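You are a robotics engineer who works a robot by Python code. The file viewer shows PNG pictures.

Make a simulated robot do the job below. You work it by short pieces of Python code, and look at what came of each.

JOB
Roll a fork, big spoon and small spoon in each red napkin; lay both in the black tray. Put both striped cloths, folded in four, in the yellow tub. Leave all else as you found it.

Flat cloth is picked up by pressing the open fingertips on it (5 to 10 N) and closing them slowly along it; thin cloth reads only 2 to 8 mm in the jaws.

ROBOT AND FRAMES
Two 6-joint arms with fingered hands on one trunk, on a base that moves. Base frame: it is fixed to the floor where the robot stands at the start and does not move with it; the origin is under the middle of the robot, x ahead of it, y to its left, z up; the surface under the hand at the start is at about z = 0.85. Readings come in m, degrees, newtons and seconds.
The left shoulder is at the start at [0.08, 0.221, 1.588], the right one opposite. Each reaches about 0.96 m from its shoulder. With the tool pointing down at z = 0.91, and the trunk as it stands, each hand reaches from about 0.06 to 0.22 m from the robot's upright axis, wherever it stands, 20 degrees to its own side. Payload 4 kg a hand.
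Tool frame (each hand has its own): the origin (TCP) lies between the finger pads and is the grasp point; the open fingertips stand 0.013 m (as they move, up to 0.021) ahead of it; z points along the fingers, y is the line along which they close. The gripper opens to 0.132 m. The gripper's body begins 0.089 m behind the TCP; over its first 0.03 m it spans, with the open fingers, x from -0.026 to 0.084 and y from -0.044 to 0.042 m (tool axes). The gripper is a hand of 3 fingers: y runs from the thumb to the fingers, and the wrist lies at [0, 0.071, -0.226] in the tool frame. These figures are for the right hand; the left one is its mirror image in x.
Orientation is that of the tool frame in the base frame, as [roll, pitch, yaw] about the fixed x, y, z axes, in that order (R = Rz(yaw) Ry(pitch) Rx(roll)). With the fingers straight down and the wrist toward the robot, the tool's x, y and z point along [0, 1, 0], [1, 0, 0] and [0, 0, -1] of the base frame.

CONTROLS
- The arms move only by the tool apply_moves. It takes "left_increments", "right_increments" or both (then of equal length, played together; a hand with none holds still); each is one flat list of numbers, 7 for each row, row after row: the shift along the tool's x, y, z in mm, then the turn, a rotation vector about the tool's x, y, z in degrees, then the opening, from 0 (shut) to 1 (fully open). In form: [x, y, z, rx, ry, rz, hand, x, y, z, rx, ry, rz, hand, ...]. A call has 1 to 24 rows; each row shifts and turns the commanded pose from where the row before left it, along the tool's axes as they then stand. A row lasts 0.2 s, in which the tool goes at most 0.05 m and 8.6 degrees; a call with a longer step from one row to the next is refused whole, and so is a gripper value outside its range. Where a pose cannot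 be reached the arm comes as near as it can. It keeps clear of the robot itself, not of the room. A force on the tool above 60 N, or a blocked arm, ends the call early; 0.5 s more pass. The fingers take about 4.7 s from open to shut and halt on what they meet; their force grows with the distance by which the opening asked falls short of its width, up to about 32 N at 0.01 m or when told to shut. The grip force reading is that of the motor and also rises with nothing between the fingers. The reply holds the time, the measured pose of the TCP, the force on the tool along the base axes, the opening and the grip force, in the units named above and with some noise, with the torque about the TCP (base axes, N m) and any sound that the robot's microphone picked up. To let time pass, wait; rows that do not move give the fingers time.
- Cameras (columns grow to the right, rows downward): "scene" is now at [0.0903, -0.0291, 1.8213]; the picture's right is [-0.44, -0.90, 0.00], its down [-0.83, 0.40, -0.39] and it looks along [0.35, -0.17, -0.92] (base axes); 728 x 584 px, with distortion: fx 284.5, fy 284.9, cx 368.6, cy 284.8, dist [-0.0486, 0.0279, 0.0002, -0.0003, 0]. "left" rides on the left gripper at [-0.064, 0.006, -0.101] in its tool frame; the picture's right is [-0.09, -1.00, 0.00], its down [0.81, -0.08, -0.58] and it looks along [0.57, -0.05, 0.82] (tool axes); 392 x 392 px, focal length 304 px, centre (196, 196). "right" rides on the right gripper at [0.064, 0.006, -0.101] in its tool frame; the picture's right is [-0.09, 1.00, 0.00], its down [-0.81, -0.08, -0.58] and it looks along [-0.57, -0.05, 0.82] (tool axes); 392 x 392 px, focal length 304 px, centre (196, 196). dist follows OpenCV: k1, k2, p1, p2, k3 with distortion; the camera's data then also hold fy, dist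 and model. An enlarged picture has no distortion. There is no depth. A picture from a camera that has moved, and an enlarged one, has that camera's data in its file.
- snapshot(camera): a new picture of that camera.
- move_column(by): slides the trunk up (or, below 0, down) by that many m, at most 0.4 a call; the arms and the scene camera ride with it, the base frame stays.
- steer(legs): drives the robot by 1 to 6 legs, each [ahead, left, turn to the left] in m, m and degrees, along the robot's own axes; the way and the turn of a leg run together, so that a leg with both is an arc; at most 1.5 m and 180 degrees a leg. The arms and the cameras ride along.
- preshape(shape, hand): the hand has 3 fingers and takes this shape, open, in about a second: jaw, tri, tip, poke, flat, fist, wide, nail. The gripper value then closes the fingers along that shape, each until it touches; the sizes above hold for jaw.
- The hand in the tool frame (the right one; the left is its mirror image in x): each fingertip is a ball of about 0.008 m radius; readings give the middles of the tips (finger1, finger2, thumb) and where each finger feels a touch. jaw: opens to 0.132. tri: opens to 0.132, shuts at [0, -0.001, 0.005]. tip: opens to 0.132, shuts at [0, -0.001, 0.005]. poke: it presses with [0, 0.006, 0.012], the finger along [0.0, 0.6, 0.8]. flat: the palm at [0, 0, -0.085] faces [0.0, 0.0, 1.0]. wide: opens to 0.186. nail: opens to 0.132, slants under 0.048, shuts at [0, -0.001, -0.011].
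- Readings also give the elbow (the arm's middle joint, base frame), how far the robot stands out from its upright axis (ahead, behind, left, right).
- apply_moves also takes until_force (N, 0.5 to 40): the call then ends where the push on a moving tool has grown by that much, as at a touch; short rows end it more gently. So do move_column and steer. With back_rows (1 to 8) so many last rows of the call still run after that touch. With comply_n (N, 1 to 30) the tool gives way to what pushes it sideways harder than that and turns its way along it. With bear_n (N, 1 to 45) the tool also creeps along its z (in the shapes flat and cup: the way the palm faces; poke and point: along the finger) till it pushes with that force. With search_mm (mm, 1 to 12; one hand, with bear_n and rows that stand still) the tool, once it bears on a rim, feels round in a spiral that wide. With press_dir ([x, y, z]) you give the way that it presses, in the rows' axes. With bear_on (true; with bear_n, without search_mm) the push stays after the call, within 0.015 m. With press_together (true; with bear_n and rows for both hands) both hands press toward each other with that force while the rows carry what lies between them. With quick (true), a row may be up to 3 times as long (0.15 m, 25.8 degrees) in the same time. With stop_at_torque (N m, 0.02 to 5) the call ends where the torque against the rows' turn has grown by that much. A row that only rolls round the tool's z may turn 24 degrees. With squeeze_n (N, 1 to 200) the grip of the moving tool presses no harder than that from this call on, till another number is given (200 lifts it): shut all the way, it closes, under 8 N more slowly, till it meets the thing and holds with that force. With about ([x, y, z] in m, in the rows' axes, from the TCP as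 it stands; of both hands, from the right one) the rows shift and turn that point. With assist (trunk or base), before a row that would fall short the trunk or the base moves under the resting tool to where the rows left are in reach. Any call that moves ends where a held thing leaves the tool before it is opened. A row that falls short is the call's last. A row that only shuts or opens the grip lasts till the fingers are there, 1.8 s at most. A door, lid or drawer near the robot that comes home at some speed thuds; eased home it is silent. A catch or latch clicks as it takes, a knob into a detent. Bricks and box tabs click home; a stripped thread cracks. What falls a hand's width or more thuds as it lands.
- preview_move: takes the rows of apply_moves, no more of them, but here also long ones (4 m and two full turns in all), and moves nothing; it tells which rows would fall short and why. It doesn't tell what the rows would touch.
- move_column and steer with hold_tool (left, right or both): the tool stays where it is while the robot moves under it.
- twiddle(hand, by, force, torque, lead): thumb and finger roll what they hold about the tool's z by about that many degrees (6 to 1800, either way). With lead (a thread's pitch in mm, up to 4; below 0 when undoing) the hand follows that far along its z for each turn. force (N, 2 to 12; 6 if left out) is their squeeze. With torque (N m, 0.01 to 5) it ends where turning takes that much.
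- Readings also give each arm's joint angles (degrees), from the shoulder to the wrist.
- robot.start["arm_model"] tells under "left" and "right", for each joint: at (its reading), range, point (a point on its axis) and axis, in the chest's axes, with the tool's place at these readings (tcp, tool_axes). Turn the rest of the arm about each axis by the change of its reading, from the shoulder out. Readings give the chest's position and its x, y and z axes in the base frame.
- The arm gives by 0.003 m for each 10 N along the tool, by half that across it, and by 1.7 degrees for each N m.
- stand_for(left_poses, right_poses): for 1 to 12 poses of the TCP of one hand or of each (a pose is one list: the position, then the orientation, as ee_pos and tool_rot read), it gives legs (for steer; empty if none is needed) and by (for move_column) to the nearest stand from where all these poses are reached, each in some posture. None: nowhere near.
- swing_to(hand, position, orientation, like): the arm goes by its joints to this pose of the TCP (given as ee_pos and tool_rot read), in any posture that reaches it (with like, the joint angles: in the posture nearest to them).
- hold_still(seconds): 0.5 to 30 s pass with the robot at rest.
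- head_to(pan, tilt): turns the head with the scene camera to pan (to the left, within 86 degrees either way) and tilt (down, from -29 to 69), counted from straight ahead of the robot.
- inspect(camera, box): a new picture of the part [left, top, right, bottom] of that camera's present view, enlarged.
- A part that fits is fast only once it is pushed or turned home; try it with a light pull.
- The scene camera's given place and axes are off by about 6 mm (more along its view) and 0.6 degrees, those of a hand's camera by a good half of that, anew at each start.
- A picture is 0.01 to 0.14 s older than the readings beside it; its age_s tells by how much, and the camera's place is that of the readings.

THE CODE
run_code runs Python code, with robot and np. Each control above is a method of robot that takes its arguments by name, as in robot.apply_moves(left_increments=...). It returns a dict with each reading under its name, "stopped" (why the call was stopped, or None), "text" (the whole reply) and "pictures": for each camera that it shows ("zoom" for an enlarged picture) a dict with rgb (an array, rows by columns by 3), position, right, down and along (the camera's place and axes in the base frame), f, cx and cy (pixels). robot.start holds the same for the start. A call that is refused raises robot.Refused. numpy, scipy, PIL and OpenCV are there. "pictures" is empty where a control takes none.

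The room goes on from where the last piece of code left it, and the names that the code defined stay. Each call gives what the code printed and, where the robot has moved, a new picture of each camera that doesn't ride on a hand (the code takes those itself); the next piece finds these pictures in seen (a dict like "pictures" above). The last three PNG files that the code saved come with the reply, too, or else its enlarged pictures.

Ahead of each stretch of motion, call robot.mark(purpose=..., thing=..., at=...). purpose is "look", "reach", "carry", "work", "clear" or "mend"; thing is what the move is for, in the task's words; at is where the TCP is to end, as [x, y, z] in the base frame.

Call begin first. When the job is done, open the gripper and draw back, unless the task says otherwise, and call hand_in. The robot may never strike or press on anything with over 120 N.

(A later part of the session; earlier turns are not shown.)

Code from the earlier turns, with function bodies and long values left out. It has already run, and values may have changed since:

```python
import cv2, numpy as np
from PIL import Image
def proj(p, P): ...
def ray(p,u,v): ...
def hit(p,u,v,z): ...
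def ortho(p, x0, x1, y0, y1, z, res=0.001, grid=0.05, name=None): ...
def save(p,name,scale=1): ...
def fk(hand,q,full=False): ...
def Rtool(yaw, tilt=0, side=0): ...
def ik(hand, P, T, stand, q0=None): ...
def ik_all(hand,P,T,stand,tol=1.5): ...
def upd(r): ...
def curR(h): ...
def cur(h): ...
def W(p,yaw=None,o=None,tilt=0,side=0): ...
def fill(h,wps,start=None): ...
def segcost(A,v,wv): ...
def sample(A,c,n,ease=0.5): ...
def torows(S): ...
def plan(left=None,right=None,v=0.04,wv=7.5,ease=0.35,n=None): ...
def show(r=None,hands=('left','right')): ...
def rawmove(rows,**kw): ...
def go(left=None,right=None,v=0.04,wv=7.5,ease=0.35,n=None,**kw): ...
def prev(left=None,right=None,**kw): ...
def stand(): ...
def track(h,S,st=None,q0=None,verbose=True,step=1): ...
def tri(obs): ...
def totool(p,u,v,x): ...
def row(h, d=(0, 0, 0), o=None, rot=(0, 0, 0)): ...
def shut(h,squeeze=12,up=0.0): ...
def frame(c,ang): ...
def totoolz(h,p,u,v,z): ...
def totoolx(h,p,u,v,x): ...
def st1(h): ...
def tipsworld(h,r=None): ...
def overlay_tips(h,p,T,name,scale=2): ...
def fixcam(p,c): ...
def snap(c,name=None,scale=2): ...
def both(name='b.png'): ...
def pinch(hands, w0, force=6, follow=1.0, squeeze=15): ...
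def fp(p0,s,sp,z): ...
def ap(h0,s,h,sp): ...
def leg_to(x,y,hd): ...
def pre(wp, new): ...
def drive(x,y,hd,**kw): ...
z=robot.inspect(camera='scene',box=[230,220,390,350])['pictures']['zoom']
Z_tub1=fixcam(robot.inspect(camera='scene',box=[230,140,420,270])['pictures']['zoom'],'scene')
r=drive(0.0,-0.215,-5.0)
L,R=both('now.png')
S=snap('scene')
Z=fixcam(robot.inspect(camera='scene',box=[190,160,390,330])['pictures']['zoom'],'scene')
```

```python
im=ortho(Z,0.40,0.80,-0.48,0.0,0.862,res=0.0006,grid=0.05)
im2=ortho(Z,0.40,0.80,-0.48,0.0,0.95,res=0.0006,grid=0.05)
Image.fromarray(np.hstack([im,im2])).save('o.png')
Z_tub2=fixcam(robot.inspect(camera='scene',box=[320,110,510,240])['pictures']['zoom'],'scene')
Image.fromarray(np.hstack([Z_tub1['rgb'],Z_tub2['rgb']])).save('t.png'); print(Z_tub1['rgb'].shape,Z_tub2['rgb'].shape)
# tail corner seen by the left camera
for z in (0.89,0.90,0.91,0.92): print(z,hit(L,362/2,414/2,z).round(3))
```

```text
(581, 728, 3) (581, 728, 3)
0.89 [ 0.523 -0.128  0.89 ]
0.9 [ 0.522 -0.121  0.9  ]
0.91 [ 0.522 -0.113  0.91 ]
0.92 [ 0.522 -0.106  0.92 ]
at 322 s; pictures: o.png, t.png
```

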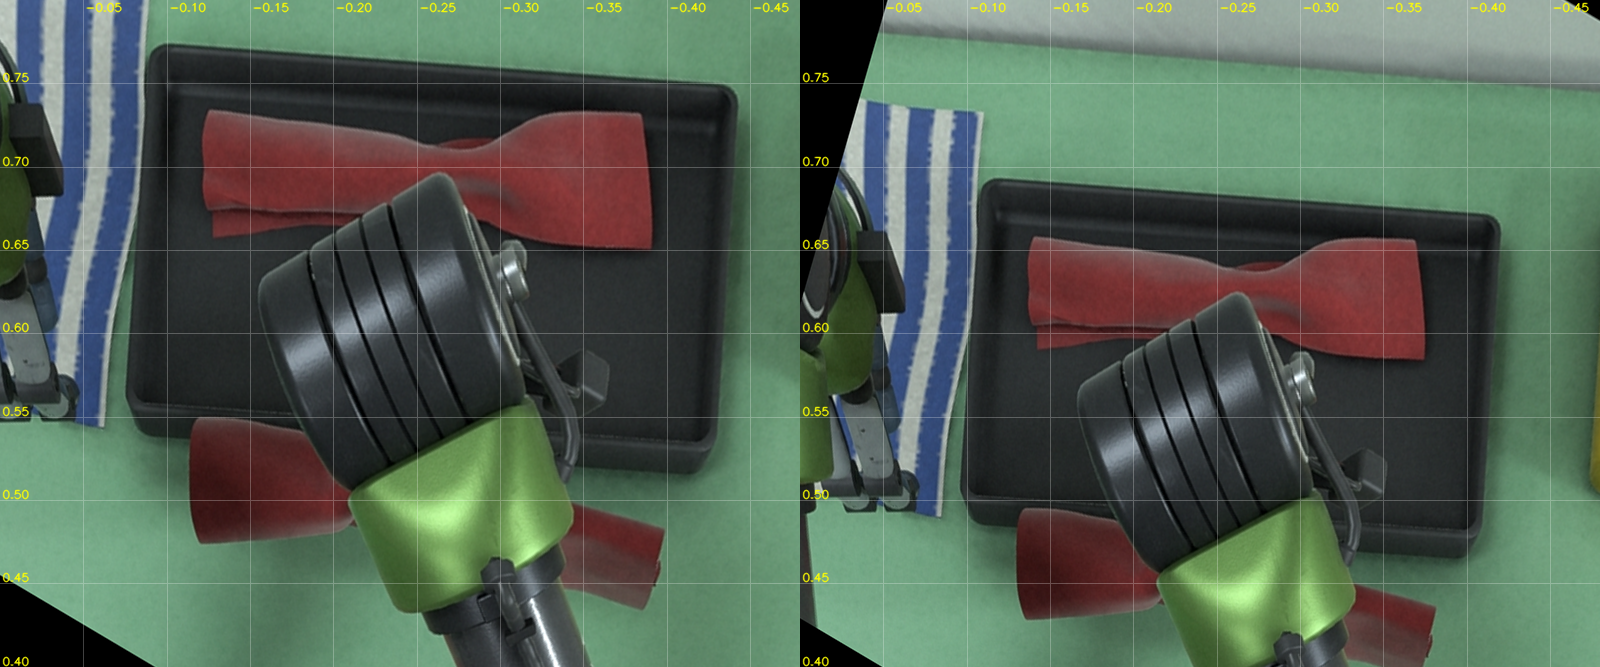

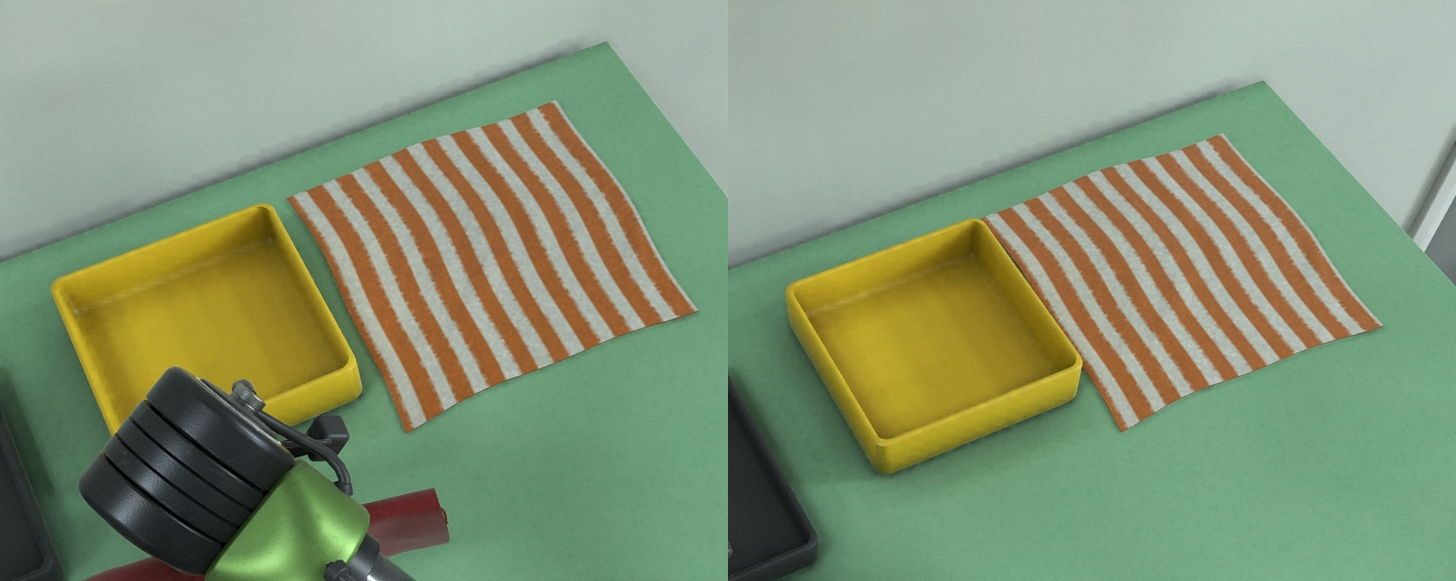

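```python
wr=[W((0.50,-0.247,0.942),268,0),W((0.54,-0.247,0.924),271,0),W((0.582,-0.247,0.901),271.5,0),W((0.612,-0.247,0.886),271.5,0)]
Ss,rows=plan(None,wr,v=0.011,ease=0.3)
w_,Q=track('right',Ss['right'],verbose=False); print(len(Q),w_,Q.min(0).round(),Q.max(0).round())
robot.mark(purpose='carry',thing='rolled red napkin',at=[0.614,-0.247,0.878])
r=rawmove(rows); st1('right')
L,R=both('now.png')
Z=fixcam(robot.inspect(camera='scene',box=[190,160,390,330])['pictures']['zoom'],'scene'); save(Z,'z.png',1)
```

```text
17 3.266930307811787e-11 [ -37.    7.    0.   84.  -23.  -91. -159.] [ -27.   23.    0.  118.  -14.  -69. -150.]
[0.6121, -0.2465, 0.8865] w 0.0003 g 15.6 F [-1.0, -1.0, -0.9] touch None tips [[0.011, 0.0014, 0.004], [-0.0126, 0.0009, 0.005], [-0.0004, -0.0127, 0.003]]
at 326 s; pictures: scene, now.png, z.png
```

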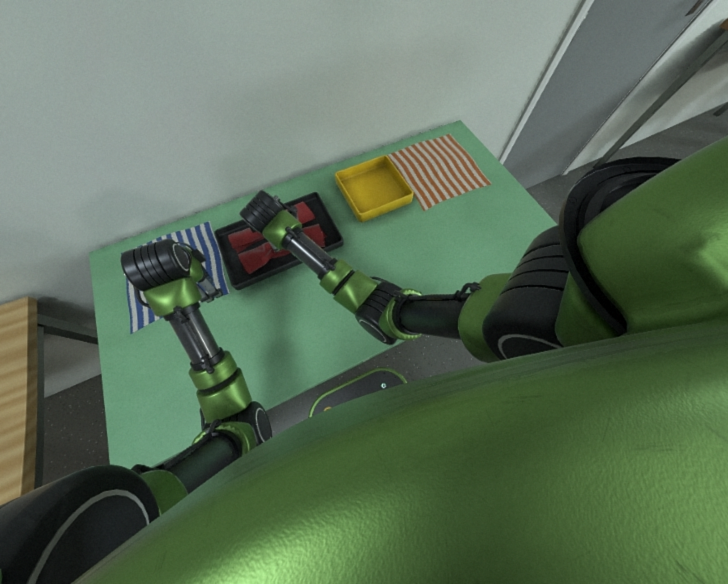

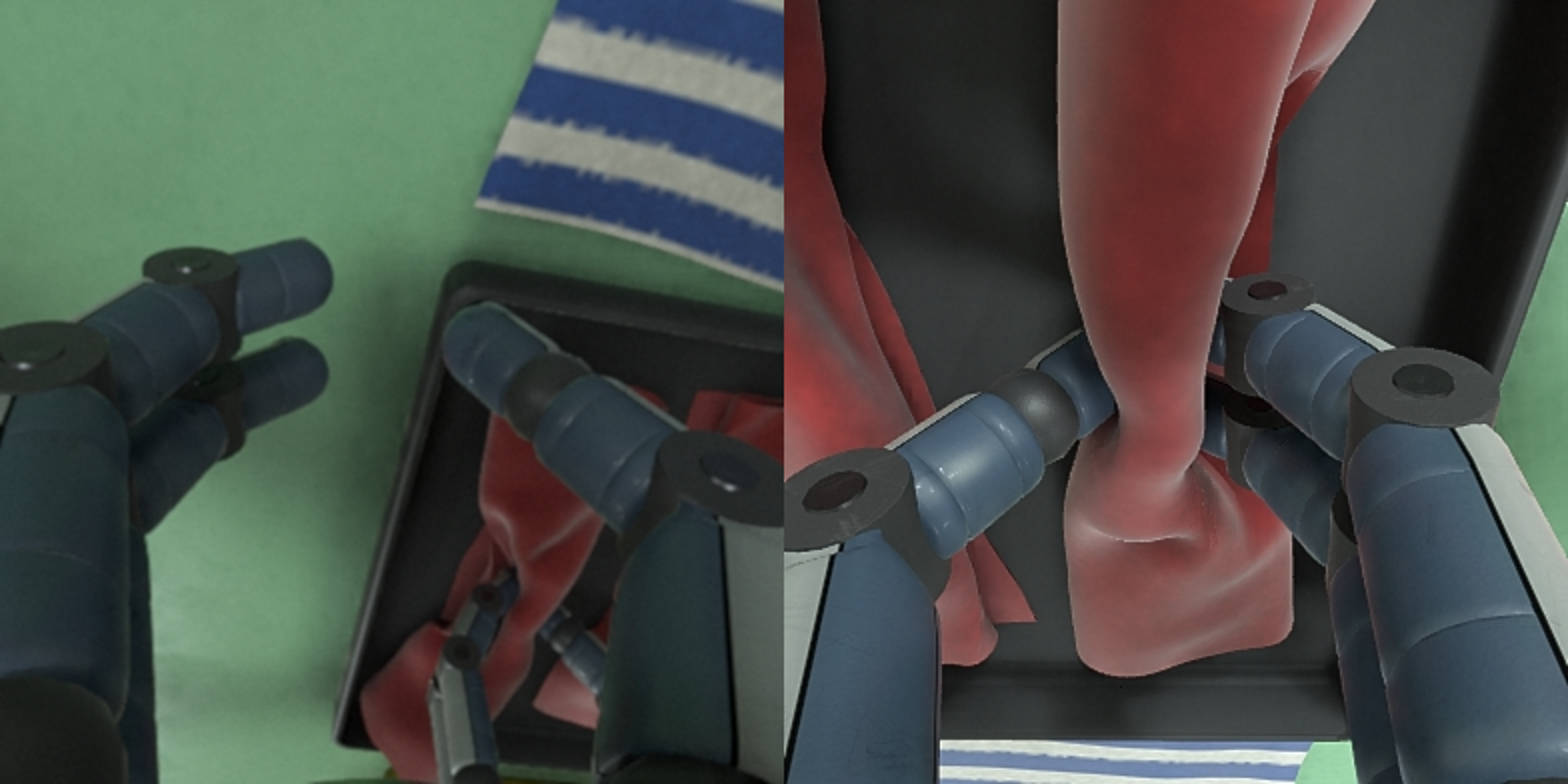

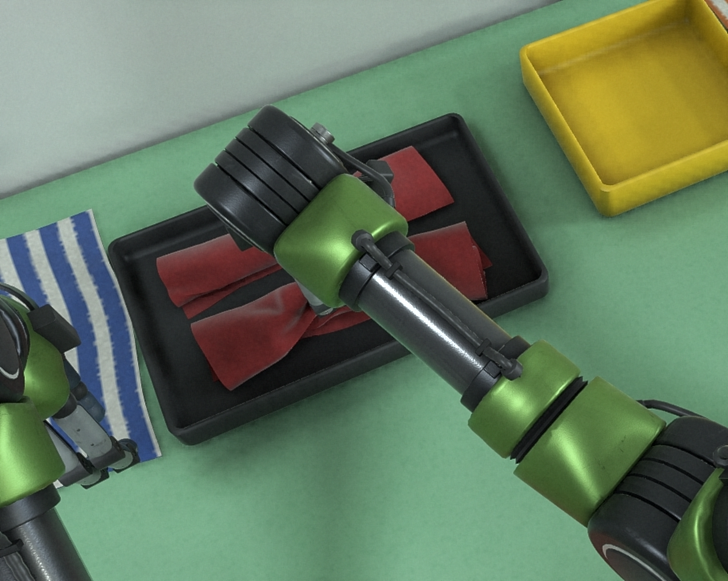

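```python
r=go(right=[W((0.616,-0.247,0.877),272.5,0)],v=0.003,ease=0,until_force=3); st1('right')
L,R=both('now.png')
Z=fixcam(robot.inspect(camera='scene',box=[190,160,390,330])['pictures']['zoom'],'scene'); save(Z,'z.png',1)
```

```text
[0.6163, -0.2465, 0.878] w 0.0003 g 16.1 F [-0.7, -0.7, 1.4] touch None tips [[0.011, 0.0014, 0.004], [-0.0126, 0.0009, 0.005], [-0.0004, -0.0127, 0.003]]
at 327 s; pictures: scene, now.png, z.png
```

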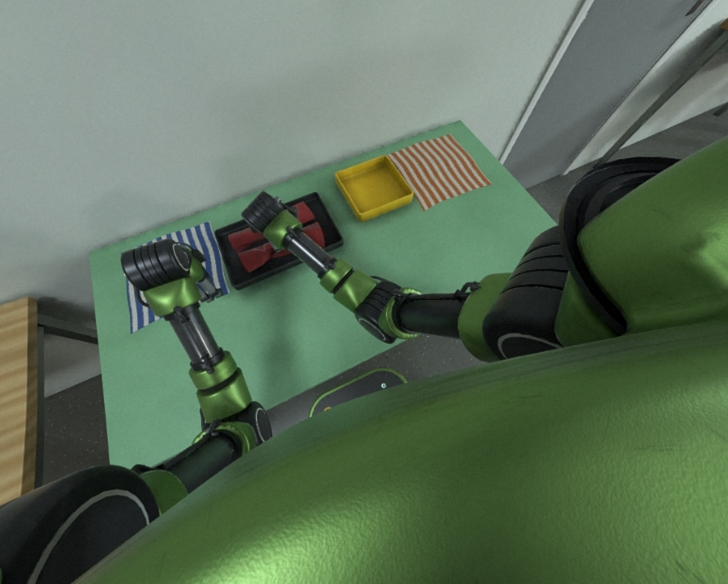

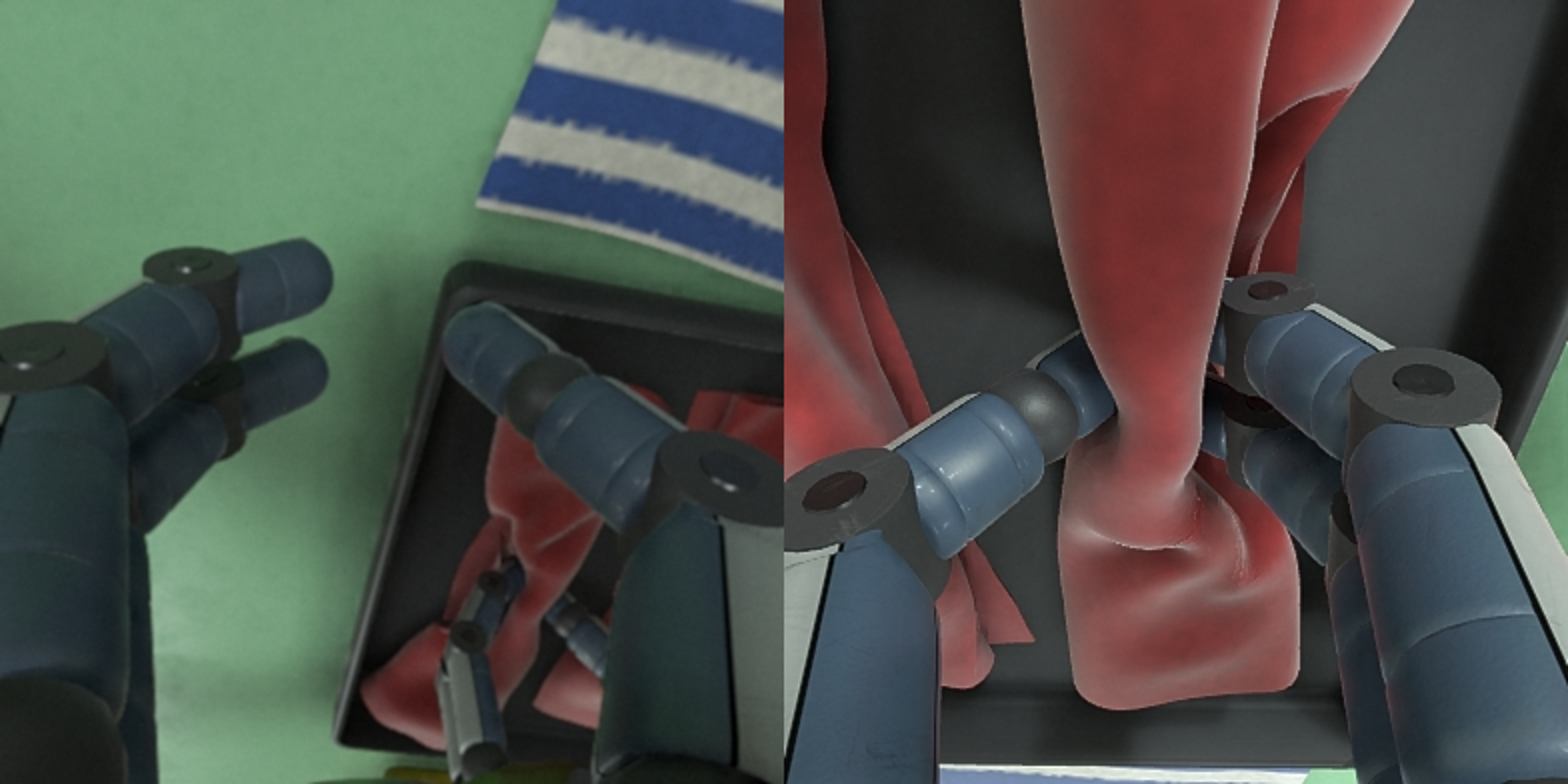

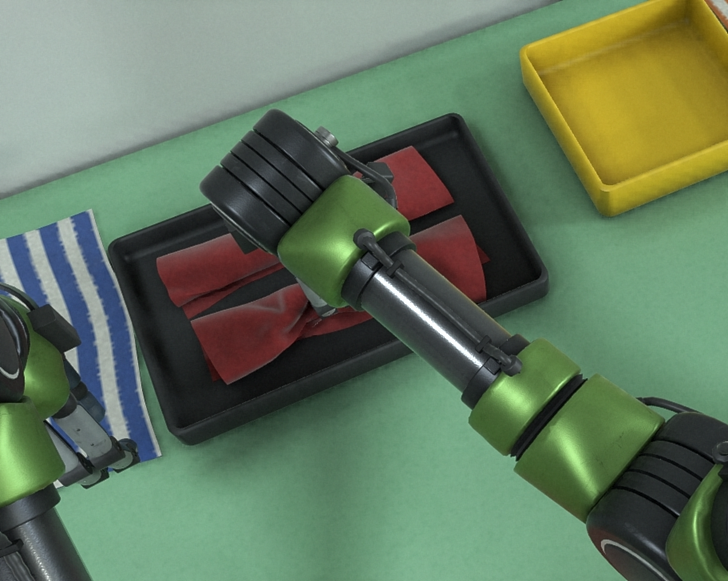

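```python
robot.mark(purpose='clear',thing='rolled red napkin',at=[0.616,-0.247,0.95])
r=rawmove({'right':np.array([row('right',o=0.34),row('right',o=0.34)])}); st1('right')
L,R=both('now.png')
```

```text
[0.6158, -0.2468, 0.877] w 0.0462 g 0.0 F [-0.8, -0.8, 0.6] touch [[0.0114, 0.0378, 0.0122], None, None] tips [[0.0129, 0.0339, 0.0053], [-0.0122, 0.0313, 0.0052], [0.0004, -0.0324, 0.004]]
at 330 s; pictures: scene, now.png
```

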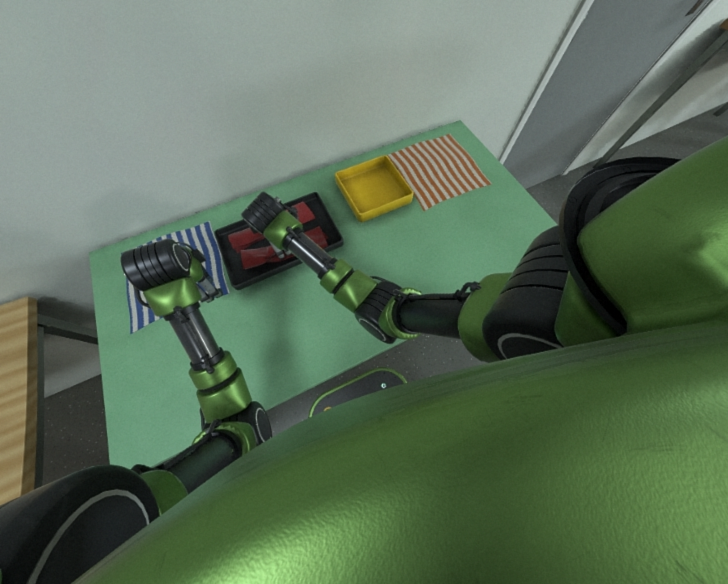

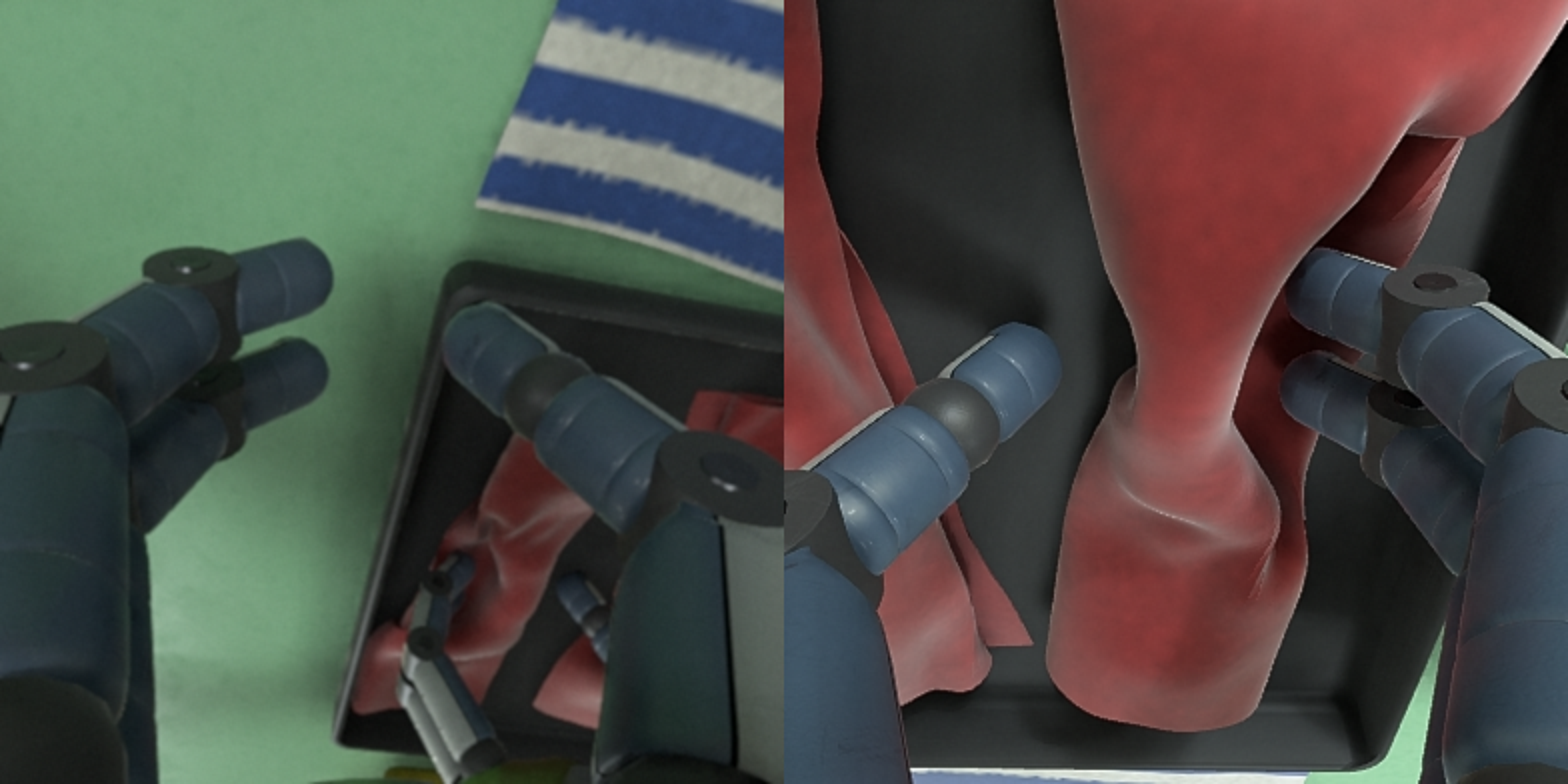

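```python
r=go(right=[W((0.614,-0.247,0.888),272.5,0.37),W((0.612,-0.247,0.92),271,0.37),W((0.56,-0.27,0.975),268,0.2)],v=0.016); st1('right')
L,R=both('now.png')
Z=fixcam(robot.inspect(camera='scene',box=[200,170,360,300])['pictures']['zoom'],'scene'); save(Z,'z.png',1)
```

```text
[0.5607, -0.2703, 0.9752] w 0.0276 g 0.1 F [0.1, -0.5, 0.0] touch None tips [[0.0122, 0.0199, 0.0042], [-0.0122, 0.0197, 0.0054], [-0.0004, -0.0215, 0.0034]]
at 332 s; pictures: scene, now.png, z.png
```

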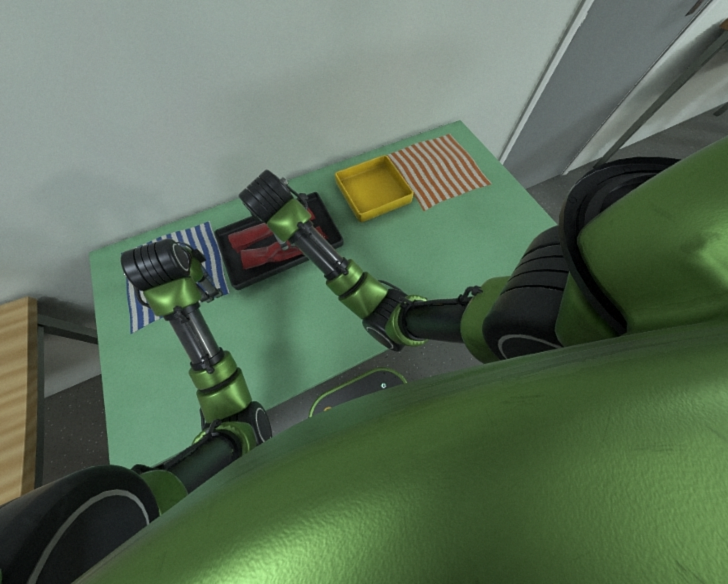

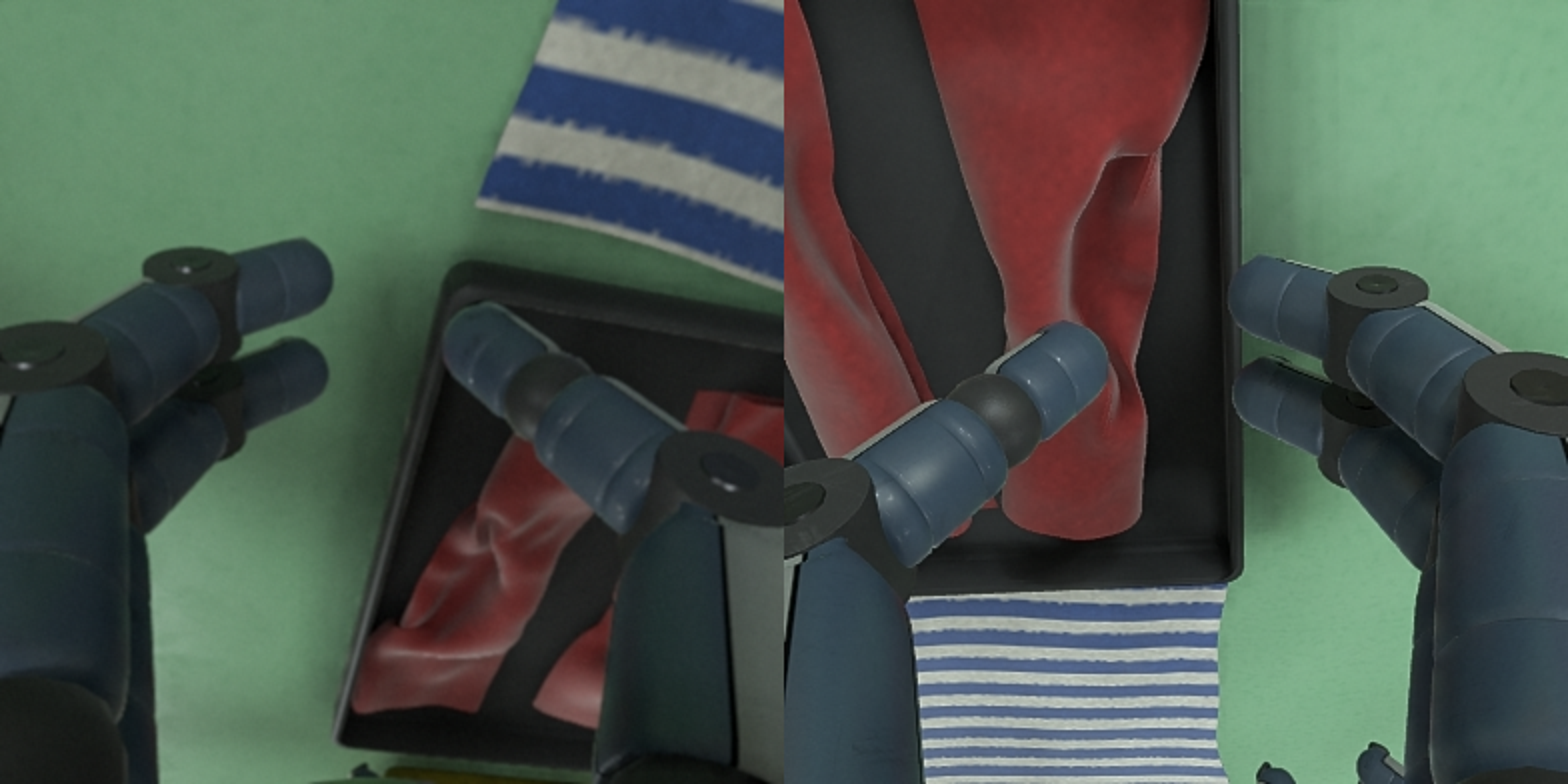

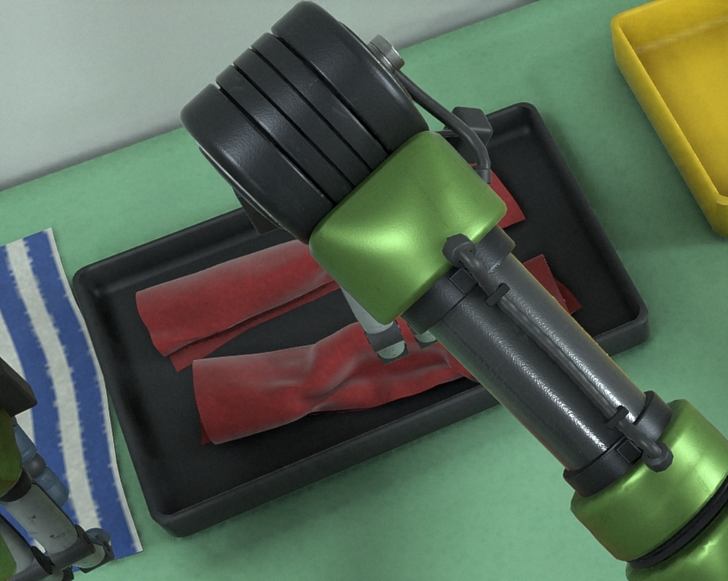

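```python
S=snap('scene')
im=ortho(S,-0.2,1.0,-0.4,0.9,0.8515,res=0.0015,grid=0.1,name='o.png')
# tub rim corners (outer) in the two enlarged pictures
for a,b in [((52,283),(786-728,287)),((268,203),(981-728,218)),((357,366),(1083-728,365))]:
    print(tri([(Z_tub1,*a),(Z_tub2,*b)]))
print('cloth corners')
for a,b in [((556,100),(1223-728,133)),((698,311),(1384-728,324)),((407,432),(1122-728,432))]:
    print(tri([(Z_tub1,*a),(Z_tub2,*b)]), hit(Z_tub1,*a,0.8535).round(3), hit(Z_tub2,*b,0.8535).round(3))
print('blue NR left cam',hit(L,474/2,206/2,0.8535).round(4),' scene',hit(Z,143,550,0.8535).round(4))
```

```text
(array([ 0.7665, -0.5251,  0.8871]), [array([1. , 2.2]), array([-0.7, -2.3])])
(array([ 0.7456, -0.7172,  0.8911]), [array([1. , 2.7]), array([-0.6, -2.7])])
(array([ 0.5594, -0.7046,  0.8853]), [array([0.8, 2.1]), array([-0.5, -2.1])])
cloth corners
(array([ 0.7635, -1.025 ,  0.8424]), [array([0.5, 2.2]), array([-0.3, -2.2])]) [ 0.756 -1.019  0.853] [ 0.751 -1.012  0.854]
(array([ 0.4811, -0.9944,  0.8478]), [array([0.5, 1.5]), array([-0.3, -1.5])]) [ 0.479 -0.992  0.854] [ 0.477 -0.988  0.854]
(array([ 0.507 , -0.7174,  0.8448]), [array([1. , 2.8]), array([-0.8, -2.8])]) [ 0.505 -0.716  0.854] [ 0.499 -0.711  0.854]
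blue NR left cam [ 0.5544 -0.0565  0.8535]  scene [ 0.5487 -0.0606  0.8535]
at 332 s; pictures: o.png
```

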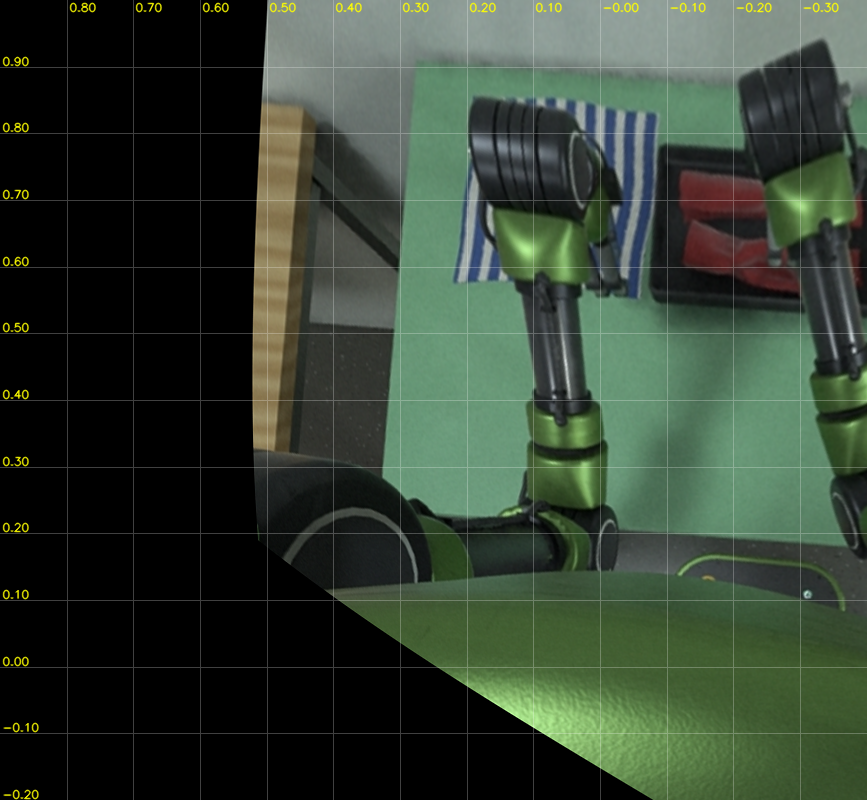

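```python
new=(-0.02,0.105,-3.5,1.3793)
for h,wp in (('left',W((0.718,0.168,0.867),-94,0.2)),('right',W((0.70,-0.025,0.867),264.5,0.2)),('left',W((0.41,0.20,0.876),-94,0.2,-25)),('right',W((0.39,0.0,0.876),264.5,0.2,-25)),('left',W((0.47,0.10,0.87),-5,0.2)),('left',W((0.47,0.10,1.08),-5,0.2))):
    track(h,[wp],st=new,q0=[0,20,0,70,-30,-70,-110])
robot.mark(purpose='reach',thing='blue striped cloth',at=[0.70,-0.025,0.90])
r=drive(*new[:3])
L,R=both('now.png')
S=snap('scene')
Z=fixcam(robot.inspect(camera='scene',box=[310,130,470,260])['pictures']['zoom'],'scene'); save(Z,'z.png',1)
```

```text
[  0.718   0.168   0.867 -94.      0.      0.   ] [ -11.   35.   61.   -8.  -57. -168.] 0.0
[  0.7    -0.025   0.867 264.5     0.      0.   ] [ -14.   35.   61.  -12.  -58. -162.] 0.0
[  0.41    0.2     0.876 -94.    -25.      0.   ] [ -28.  -27.  127.  -37.  -44. -139.] 0.0
[  0.39    0.      0.876 264.5   -25.      0.   ] [ -40.  -23.  125.  -48.  -55. -126.] 0.0
[ 0.47  0.1   0.87 -5.    0.    0.  ] [ -33.   13.   94.  -40. -115.  -77.] 26.0
[ 0.47  0.1   1.08 -5.    0.    0.  ] [ -38.   17.  120.  -61. -115. -105.] 95.7
t 334.1 stopped: None | base [-0.0181, 0.1015, -3.4] chest z 1.3793
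  left [0.5049 0.2792 0.97  ] [-86.8   0.2  -0.1] w 0.0239 g 0.1 F [-0.1, -0.3, 0.1] q [-3.1, 4.9, 0.0, 124.5, -6.3, -90.0, -172.4]
  right [0.5462 0.0613 0.9745] [269.1   0.2  -0.1] w 0.0267 g 0.1 F [-0.8, -0.5, 0.0] q [-27.2, 19.4, 0.0, 105.3, -15.4, -87.5, -160.0]
at 334 s; pictures: scene, now.png, z.png
```

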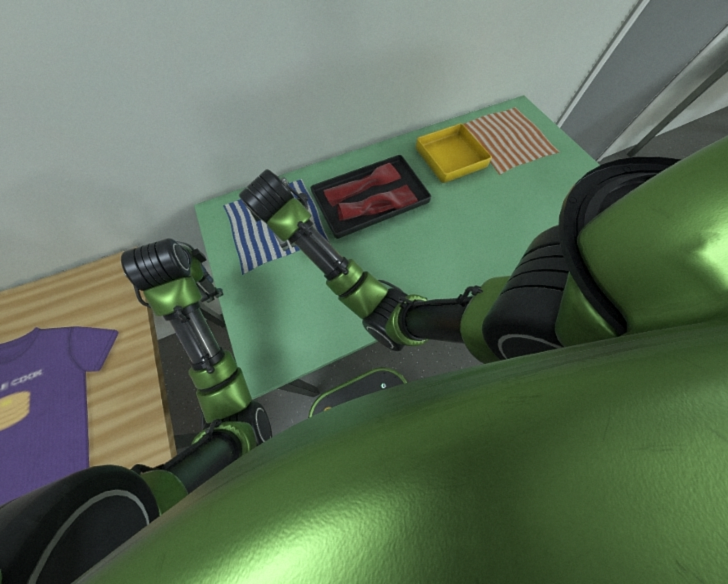

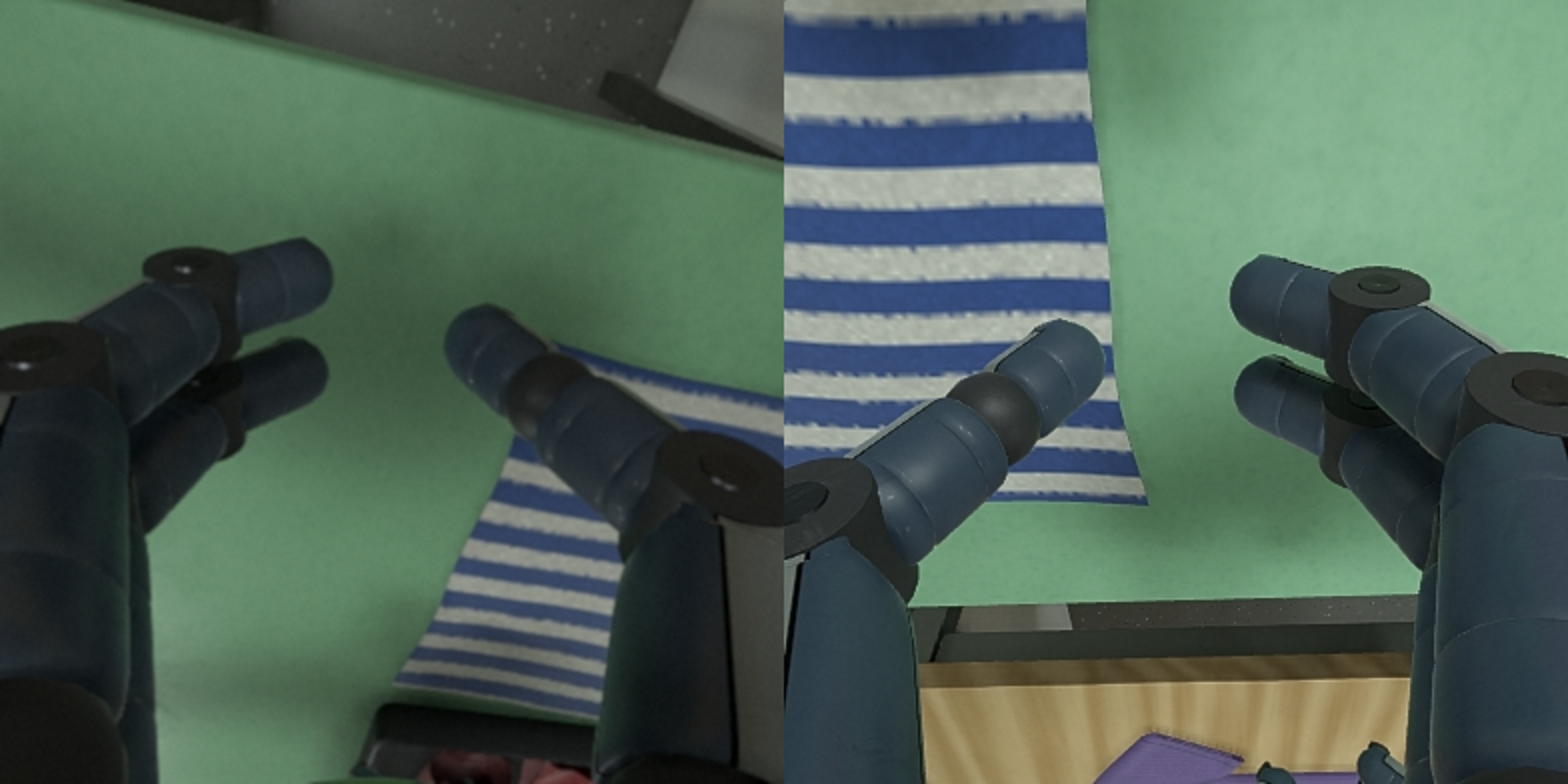

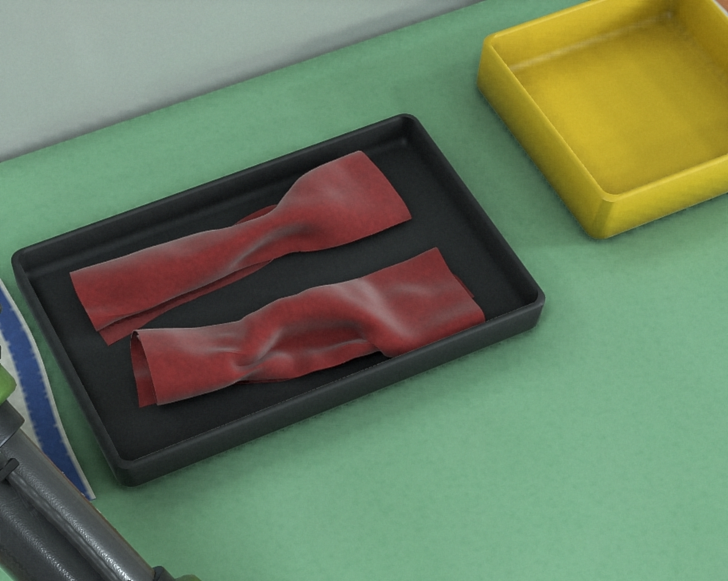

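```python
im=ortho(Z,0.50,0.80,-0.48,-0.03,0.865,res=0.0006,grid=0.05)
Zb=fixcam(robot.inspect(camera='scene',box=[200,160,360,290])['pictures']['zoom'],'scene')
a=ortho(Zb,0.52,0.92,-0.12,0.28,0.8535,res=0.0008,grid=0.05)
b=ortho(L,0.52,0.92,-0.12,0.28,0.8535,res=0.0008,grid=0.05)
c=ortho(R,0.52,0.92,-0.12,0.28,0.8535,res=0.0008,grid=0.05)
Image.fromarray(np.hstack([a,b,c])).save('o.png'); Image.fromarray(im).save('t.png')
print([ (j.get('range')) for j in robot.start['arm_model']['left']['joints']] if 'joints' in robot.start['arm_model']['left'] else robot.start['arm_model']['left'])
for cz in (1.38,1.48,1.58):
  for yaw in (-5,):
    for z in (0.867,1.02,1.07):
        print('chest',cz,'yaw',yaw,'z',z)
        for x in (0.7,0.6,0.5,0.4):
            out=[]
            for y in (0.4,0.3,0.2,0.1,0.0,-0.1):
                q,e=ik('left',np.array([x,y,z]),Rtool(yaw,0,0),(0,0,0,cz),np.array([0,20,0,70,-30,-70,-110.]))
                out.append('%5.0f'%q[5] if e<1 else '    x')
            print('  ',x,''.join(out))
```

```text
{'at': [-20.91, 38.88, 0.0, 33.72, 14.15, -109.95, 21.28], 'range': [[-107.0, 107.0], [-66.0, 124.0], [0.0, 0.0], [2.0, 147.0], [-164.0, 164.0], [-115.0, 115.0], [-172.0, 172.0]], 'point': [[0.075, 0.2231, 0.1037], [0.0753, 0.2229, 0.0001], [0.1415, 0.1976, -0.0873], [0.3236, 0.128, -0.2672], [0.4107, 0.0947, -0.3358], [0.6182, 0.0154, -0.4046], [0.5735, 0.0152, -0.4585]], 'axis': [[-0.003, 0.0013, 1.0], [-0.3569, -0.9341, 0.0002], [0.0, 0.0, 0.0], [-0.3569, -0.9341, 0.0002], [-0.8923, 0.341, 0.296], [-0.2785, -0.9316, 0.2337], [0.6385, 0.0022, 0.7696]], 'slides': [False, False, False, False, False, False, False], 'tcp': [0.5488, 0.0148, -0.6306], 'tool_axes': [[-0.0008, 1.0, -0.0022], [1.0, 0.0008, 0.0055], [0.0055, -0.0022, -1.0]]}
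chest 1.38 yaw -5 z 0.867
   0.7   -81  -88  -93  -94    x    x
   0.6   -90  -97 -104 -108 -110 -106
   0.5   -93 -101 -110    x    x    x
   0.4   -92 -102 -113    x    x    x
chest 1.38 yaw -5 z 1.02
   0.7   -99 -105 -110 -113 -113    x
   0.6  -107 -114    x    x    x    x
   0.5  -112    x    x    x    x    x
   0.4  -114    x    x    x    x    x
chest 1.38 yaw -5 z 1.07
   0.7  -103 -110 -115    x    x    x
   0.6  -112    x    x    x    x    x
   0.5     x    x    x    x    x    x
   0.4     x    x    x    x    x    x
chest 1.48 yaw -5 z 0.867
   0.7     x    x    x    x    x    x
   0.6   -76  -84  -91  -95  -94    x
   0.5   -80  -89  -97 -104 -107 -105
   0.4   -78  -89 -101 -110 -115    x
chest 1.48 yaw -5 z 1.02
   0.7   -88  -95 -100 -102  -98    x
   0.6   -96 -103 -110 -114    x -114
   0.5  -100 -108 -115    x    x    x
   0.4   -99 -109    x    x    x    x
chest 1.48 yaw -5 z 1.07
   0.7   -94 -100 -105 -108 -107    x
   0.6  -102 -109 -115    x    x    x
   0.5  -106 -114    x    x    x    x
   0.4  -107 -115    x    x    x    x
chest 1.58 yaw -5 z 0.867
   0.7     x    x    x    x    x    x
   0.6   -57  -67  -72    x    x    x
   0.5   -66  -75  -83  -89  -89    x
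   0.4   -65  -76  -87  -96 -100  -98
chest 1.58 yaw -5 z 1.02
   0.7   -73  -81  -85    x    x    x
   0.6   -84  -91  -98 -103 -104    x
   0.5   -87  -95 -104 -111 -115 -114
   0.4   -85  -96 -107    x    x    x
chest 1.58 yaw -5 z 1.07
   0.7   -81  -88  -93  -95    x    x
   0.6   -90  -97 -104 -109 -111 -106
   0.5   -93 -102 -110    x    x    x
   0.4   -92 -102 -114    x    x    x
at 334 s; pictures: o.png, t.png
```

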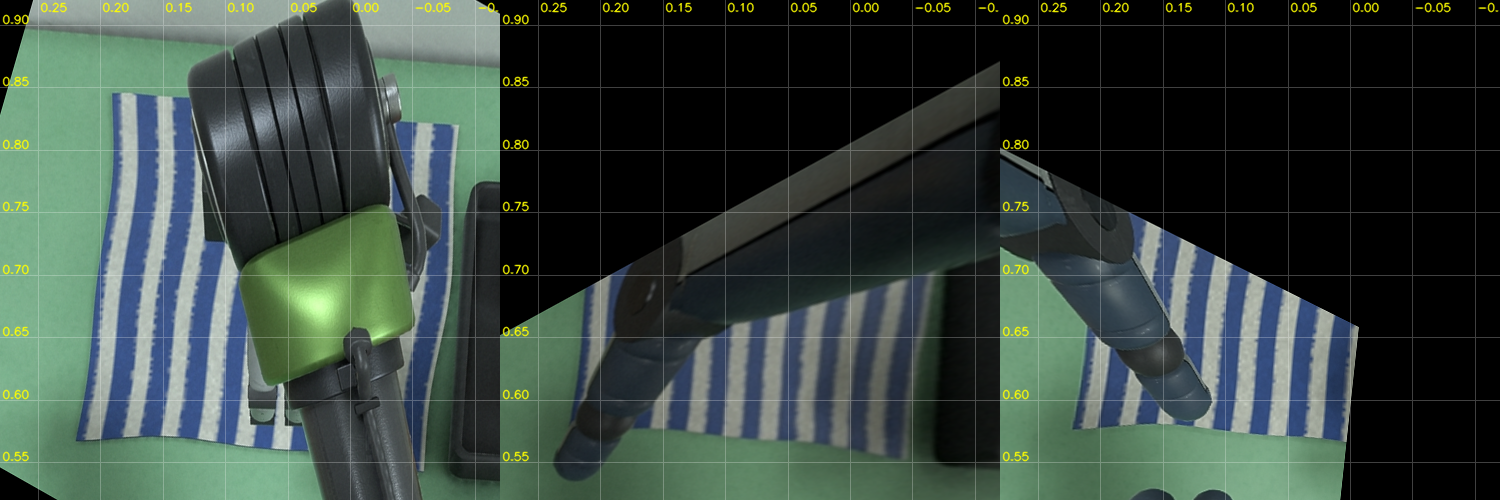

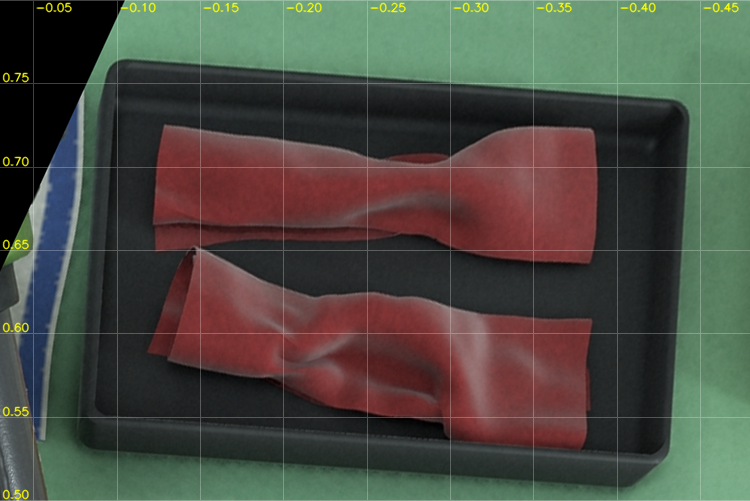

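```python
wl=[W((0.69,0.175,0.925),-93.5,0.2),W((0.7165,0.163,0.888),-94.5,0.2),W((0.7165,0.163,0.868),-94.5,0.2)]
wr=[W((0.675,-0.025,0.93),265,0.2),W((0.695,-0.035,0.888),264,0.2),W((0.695,-0.035,0.868),264,0.2)]
Ss,rows=plan(wl,wr,v=0.022,ease=0.6)
for h in Ss:
    w_,Q=track(h,Ss[h],verbose=False); print(h,len(Q),round(w_,1),Q.min(0).round(),Q.max(0).round())
robot.mark(purpose='reach',thing='blue striped cloth',at=[0.695,-0.035,0.868])
r=rawmove(rows); show(); st1('left'); st1('right')
L,R=both('now.png')
```

```text
left 14 0.2 [ -11.    5.    0.   62.   -8.  -90. -172.] [  -3.   35.    0.  124.   -6.  -57. -168.]
right 14 0.0 [ -27.   19.    0.   64.  -15.  -87. -164.] [ -13.   34.    0.  105.  -11.  -59. -160.]
t 337.3 stopped: None | base [-0.0181, 0.1018, -3.4] chest z 1.3793
  left [0.7162 0.1646 0.8675] [-94.2   0.    0.3] w 0.0254 g 0.1 F [0.0, -0.3, 1.2] q [-11.1, 33.9, 0.0, 63.5, -7.7, -57.9, -167.7]
  right [ 0.6949 -0.0331  0.8681] [264.1   0.1   0.1] w 0.0267 g 0.0 F [-0.5, -0.2, 0.2] q [-13.1, 33.0, 0.0, 65.0, -11.5, -59.5, -162.2]
[0.7162, 0.1646, 0.8675] w 0.0254 g 0.1 F [0.0, -0.3, 1.2] touch None tips [[-0.0114, 0.0201, 0.0044], [0.012, 0.0204, 0.0059], [0.0002, -0.0228, 0.0048]]
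[0.6949, -0.0331, 0.8681] w 0.0267 g 0.0 F [-0.5, -0.2, 0.2] touch None tips [[0.0122, 0.0208, 0.0047], [-0.0124, 0.0213, 0.0051], [-0.0004, -0.0215, 0.0034]]
at 337 s; pictures: scene, now.png
```

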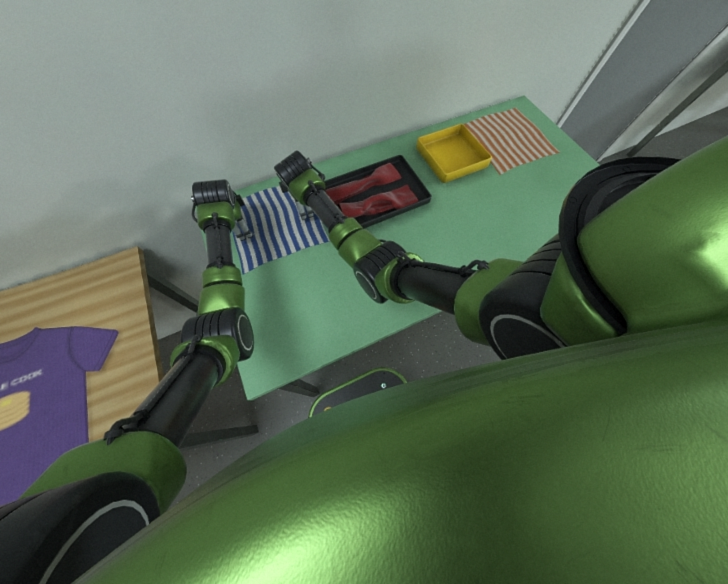

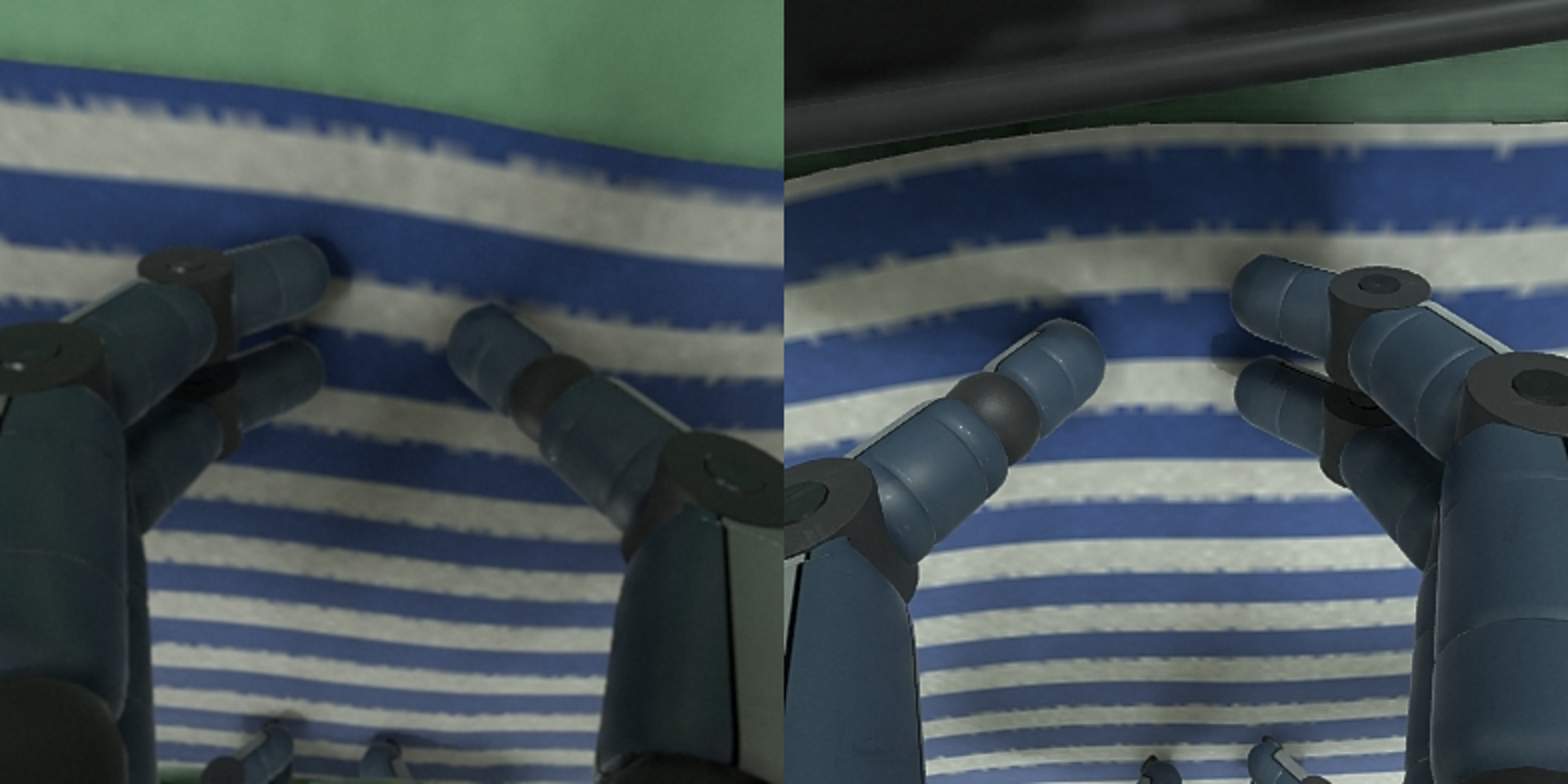

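```python
robot.mark(purpose='work',thing='blue striped cloth',at=[0.695,-0.034,0.865])
r=pinch(['left','right'],0.026,force=8,follow=0.0)
L,R=both('now.png')
```

```text
[0.7172, 0.1641, 0.8656] w 0.0 g 3.3 F [-2.5, -0.1, 13.4] touch None tips [[-0.0123, 0.0039, 0.0051], [0.012, 0.0039, 0.0059], [-0.0003, -0.0041, 0.0037]]
[0.6938, -0.0331, 0.8625] w 0.0077 g 14.6 F [-0.4, -0.2, 5.9] touch None tips [[0.012, 0.0068, 0.0023], [-0.0127, 0.007, 0.0032], [-0.0002, -0.0072, 0.0009]]
at 341 s; pictures: scene, now.png
```

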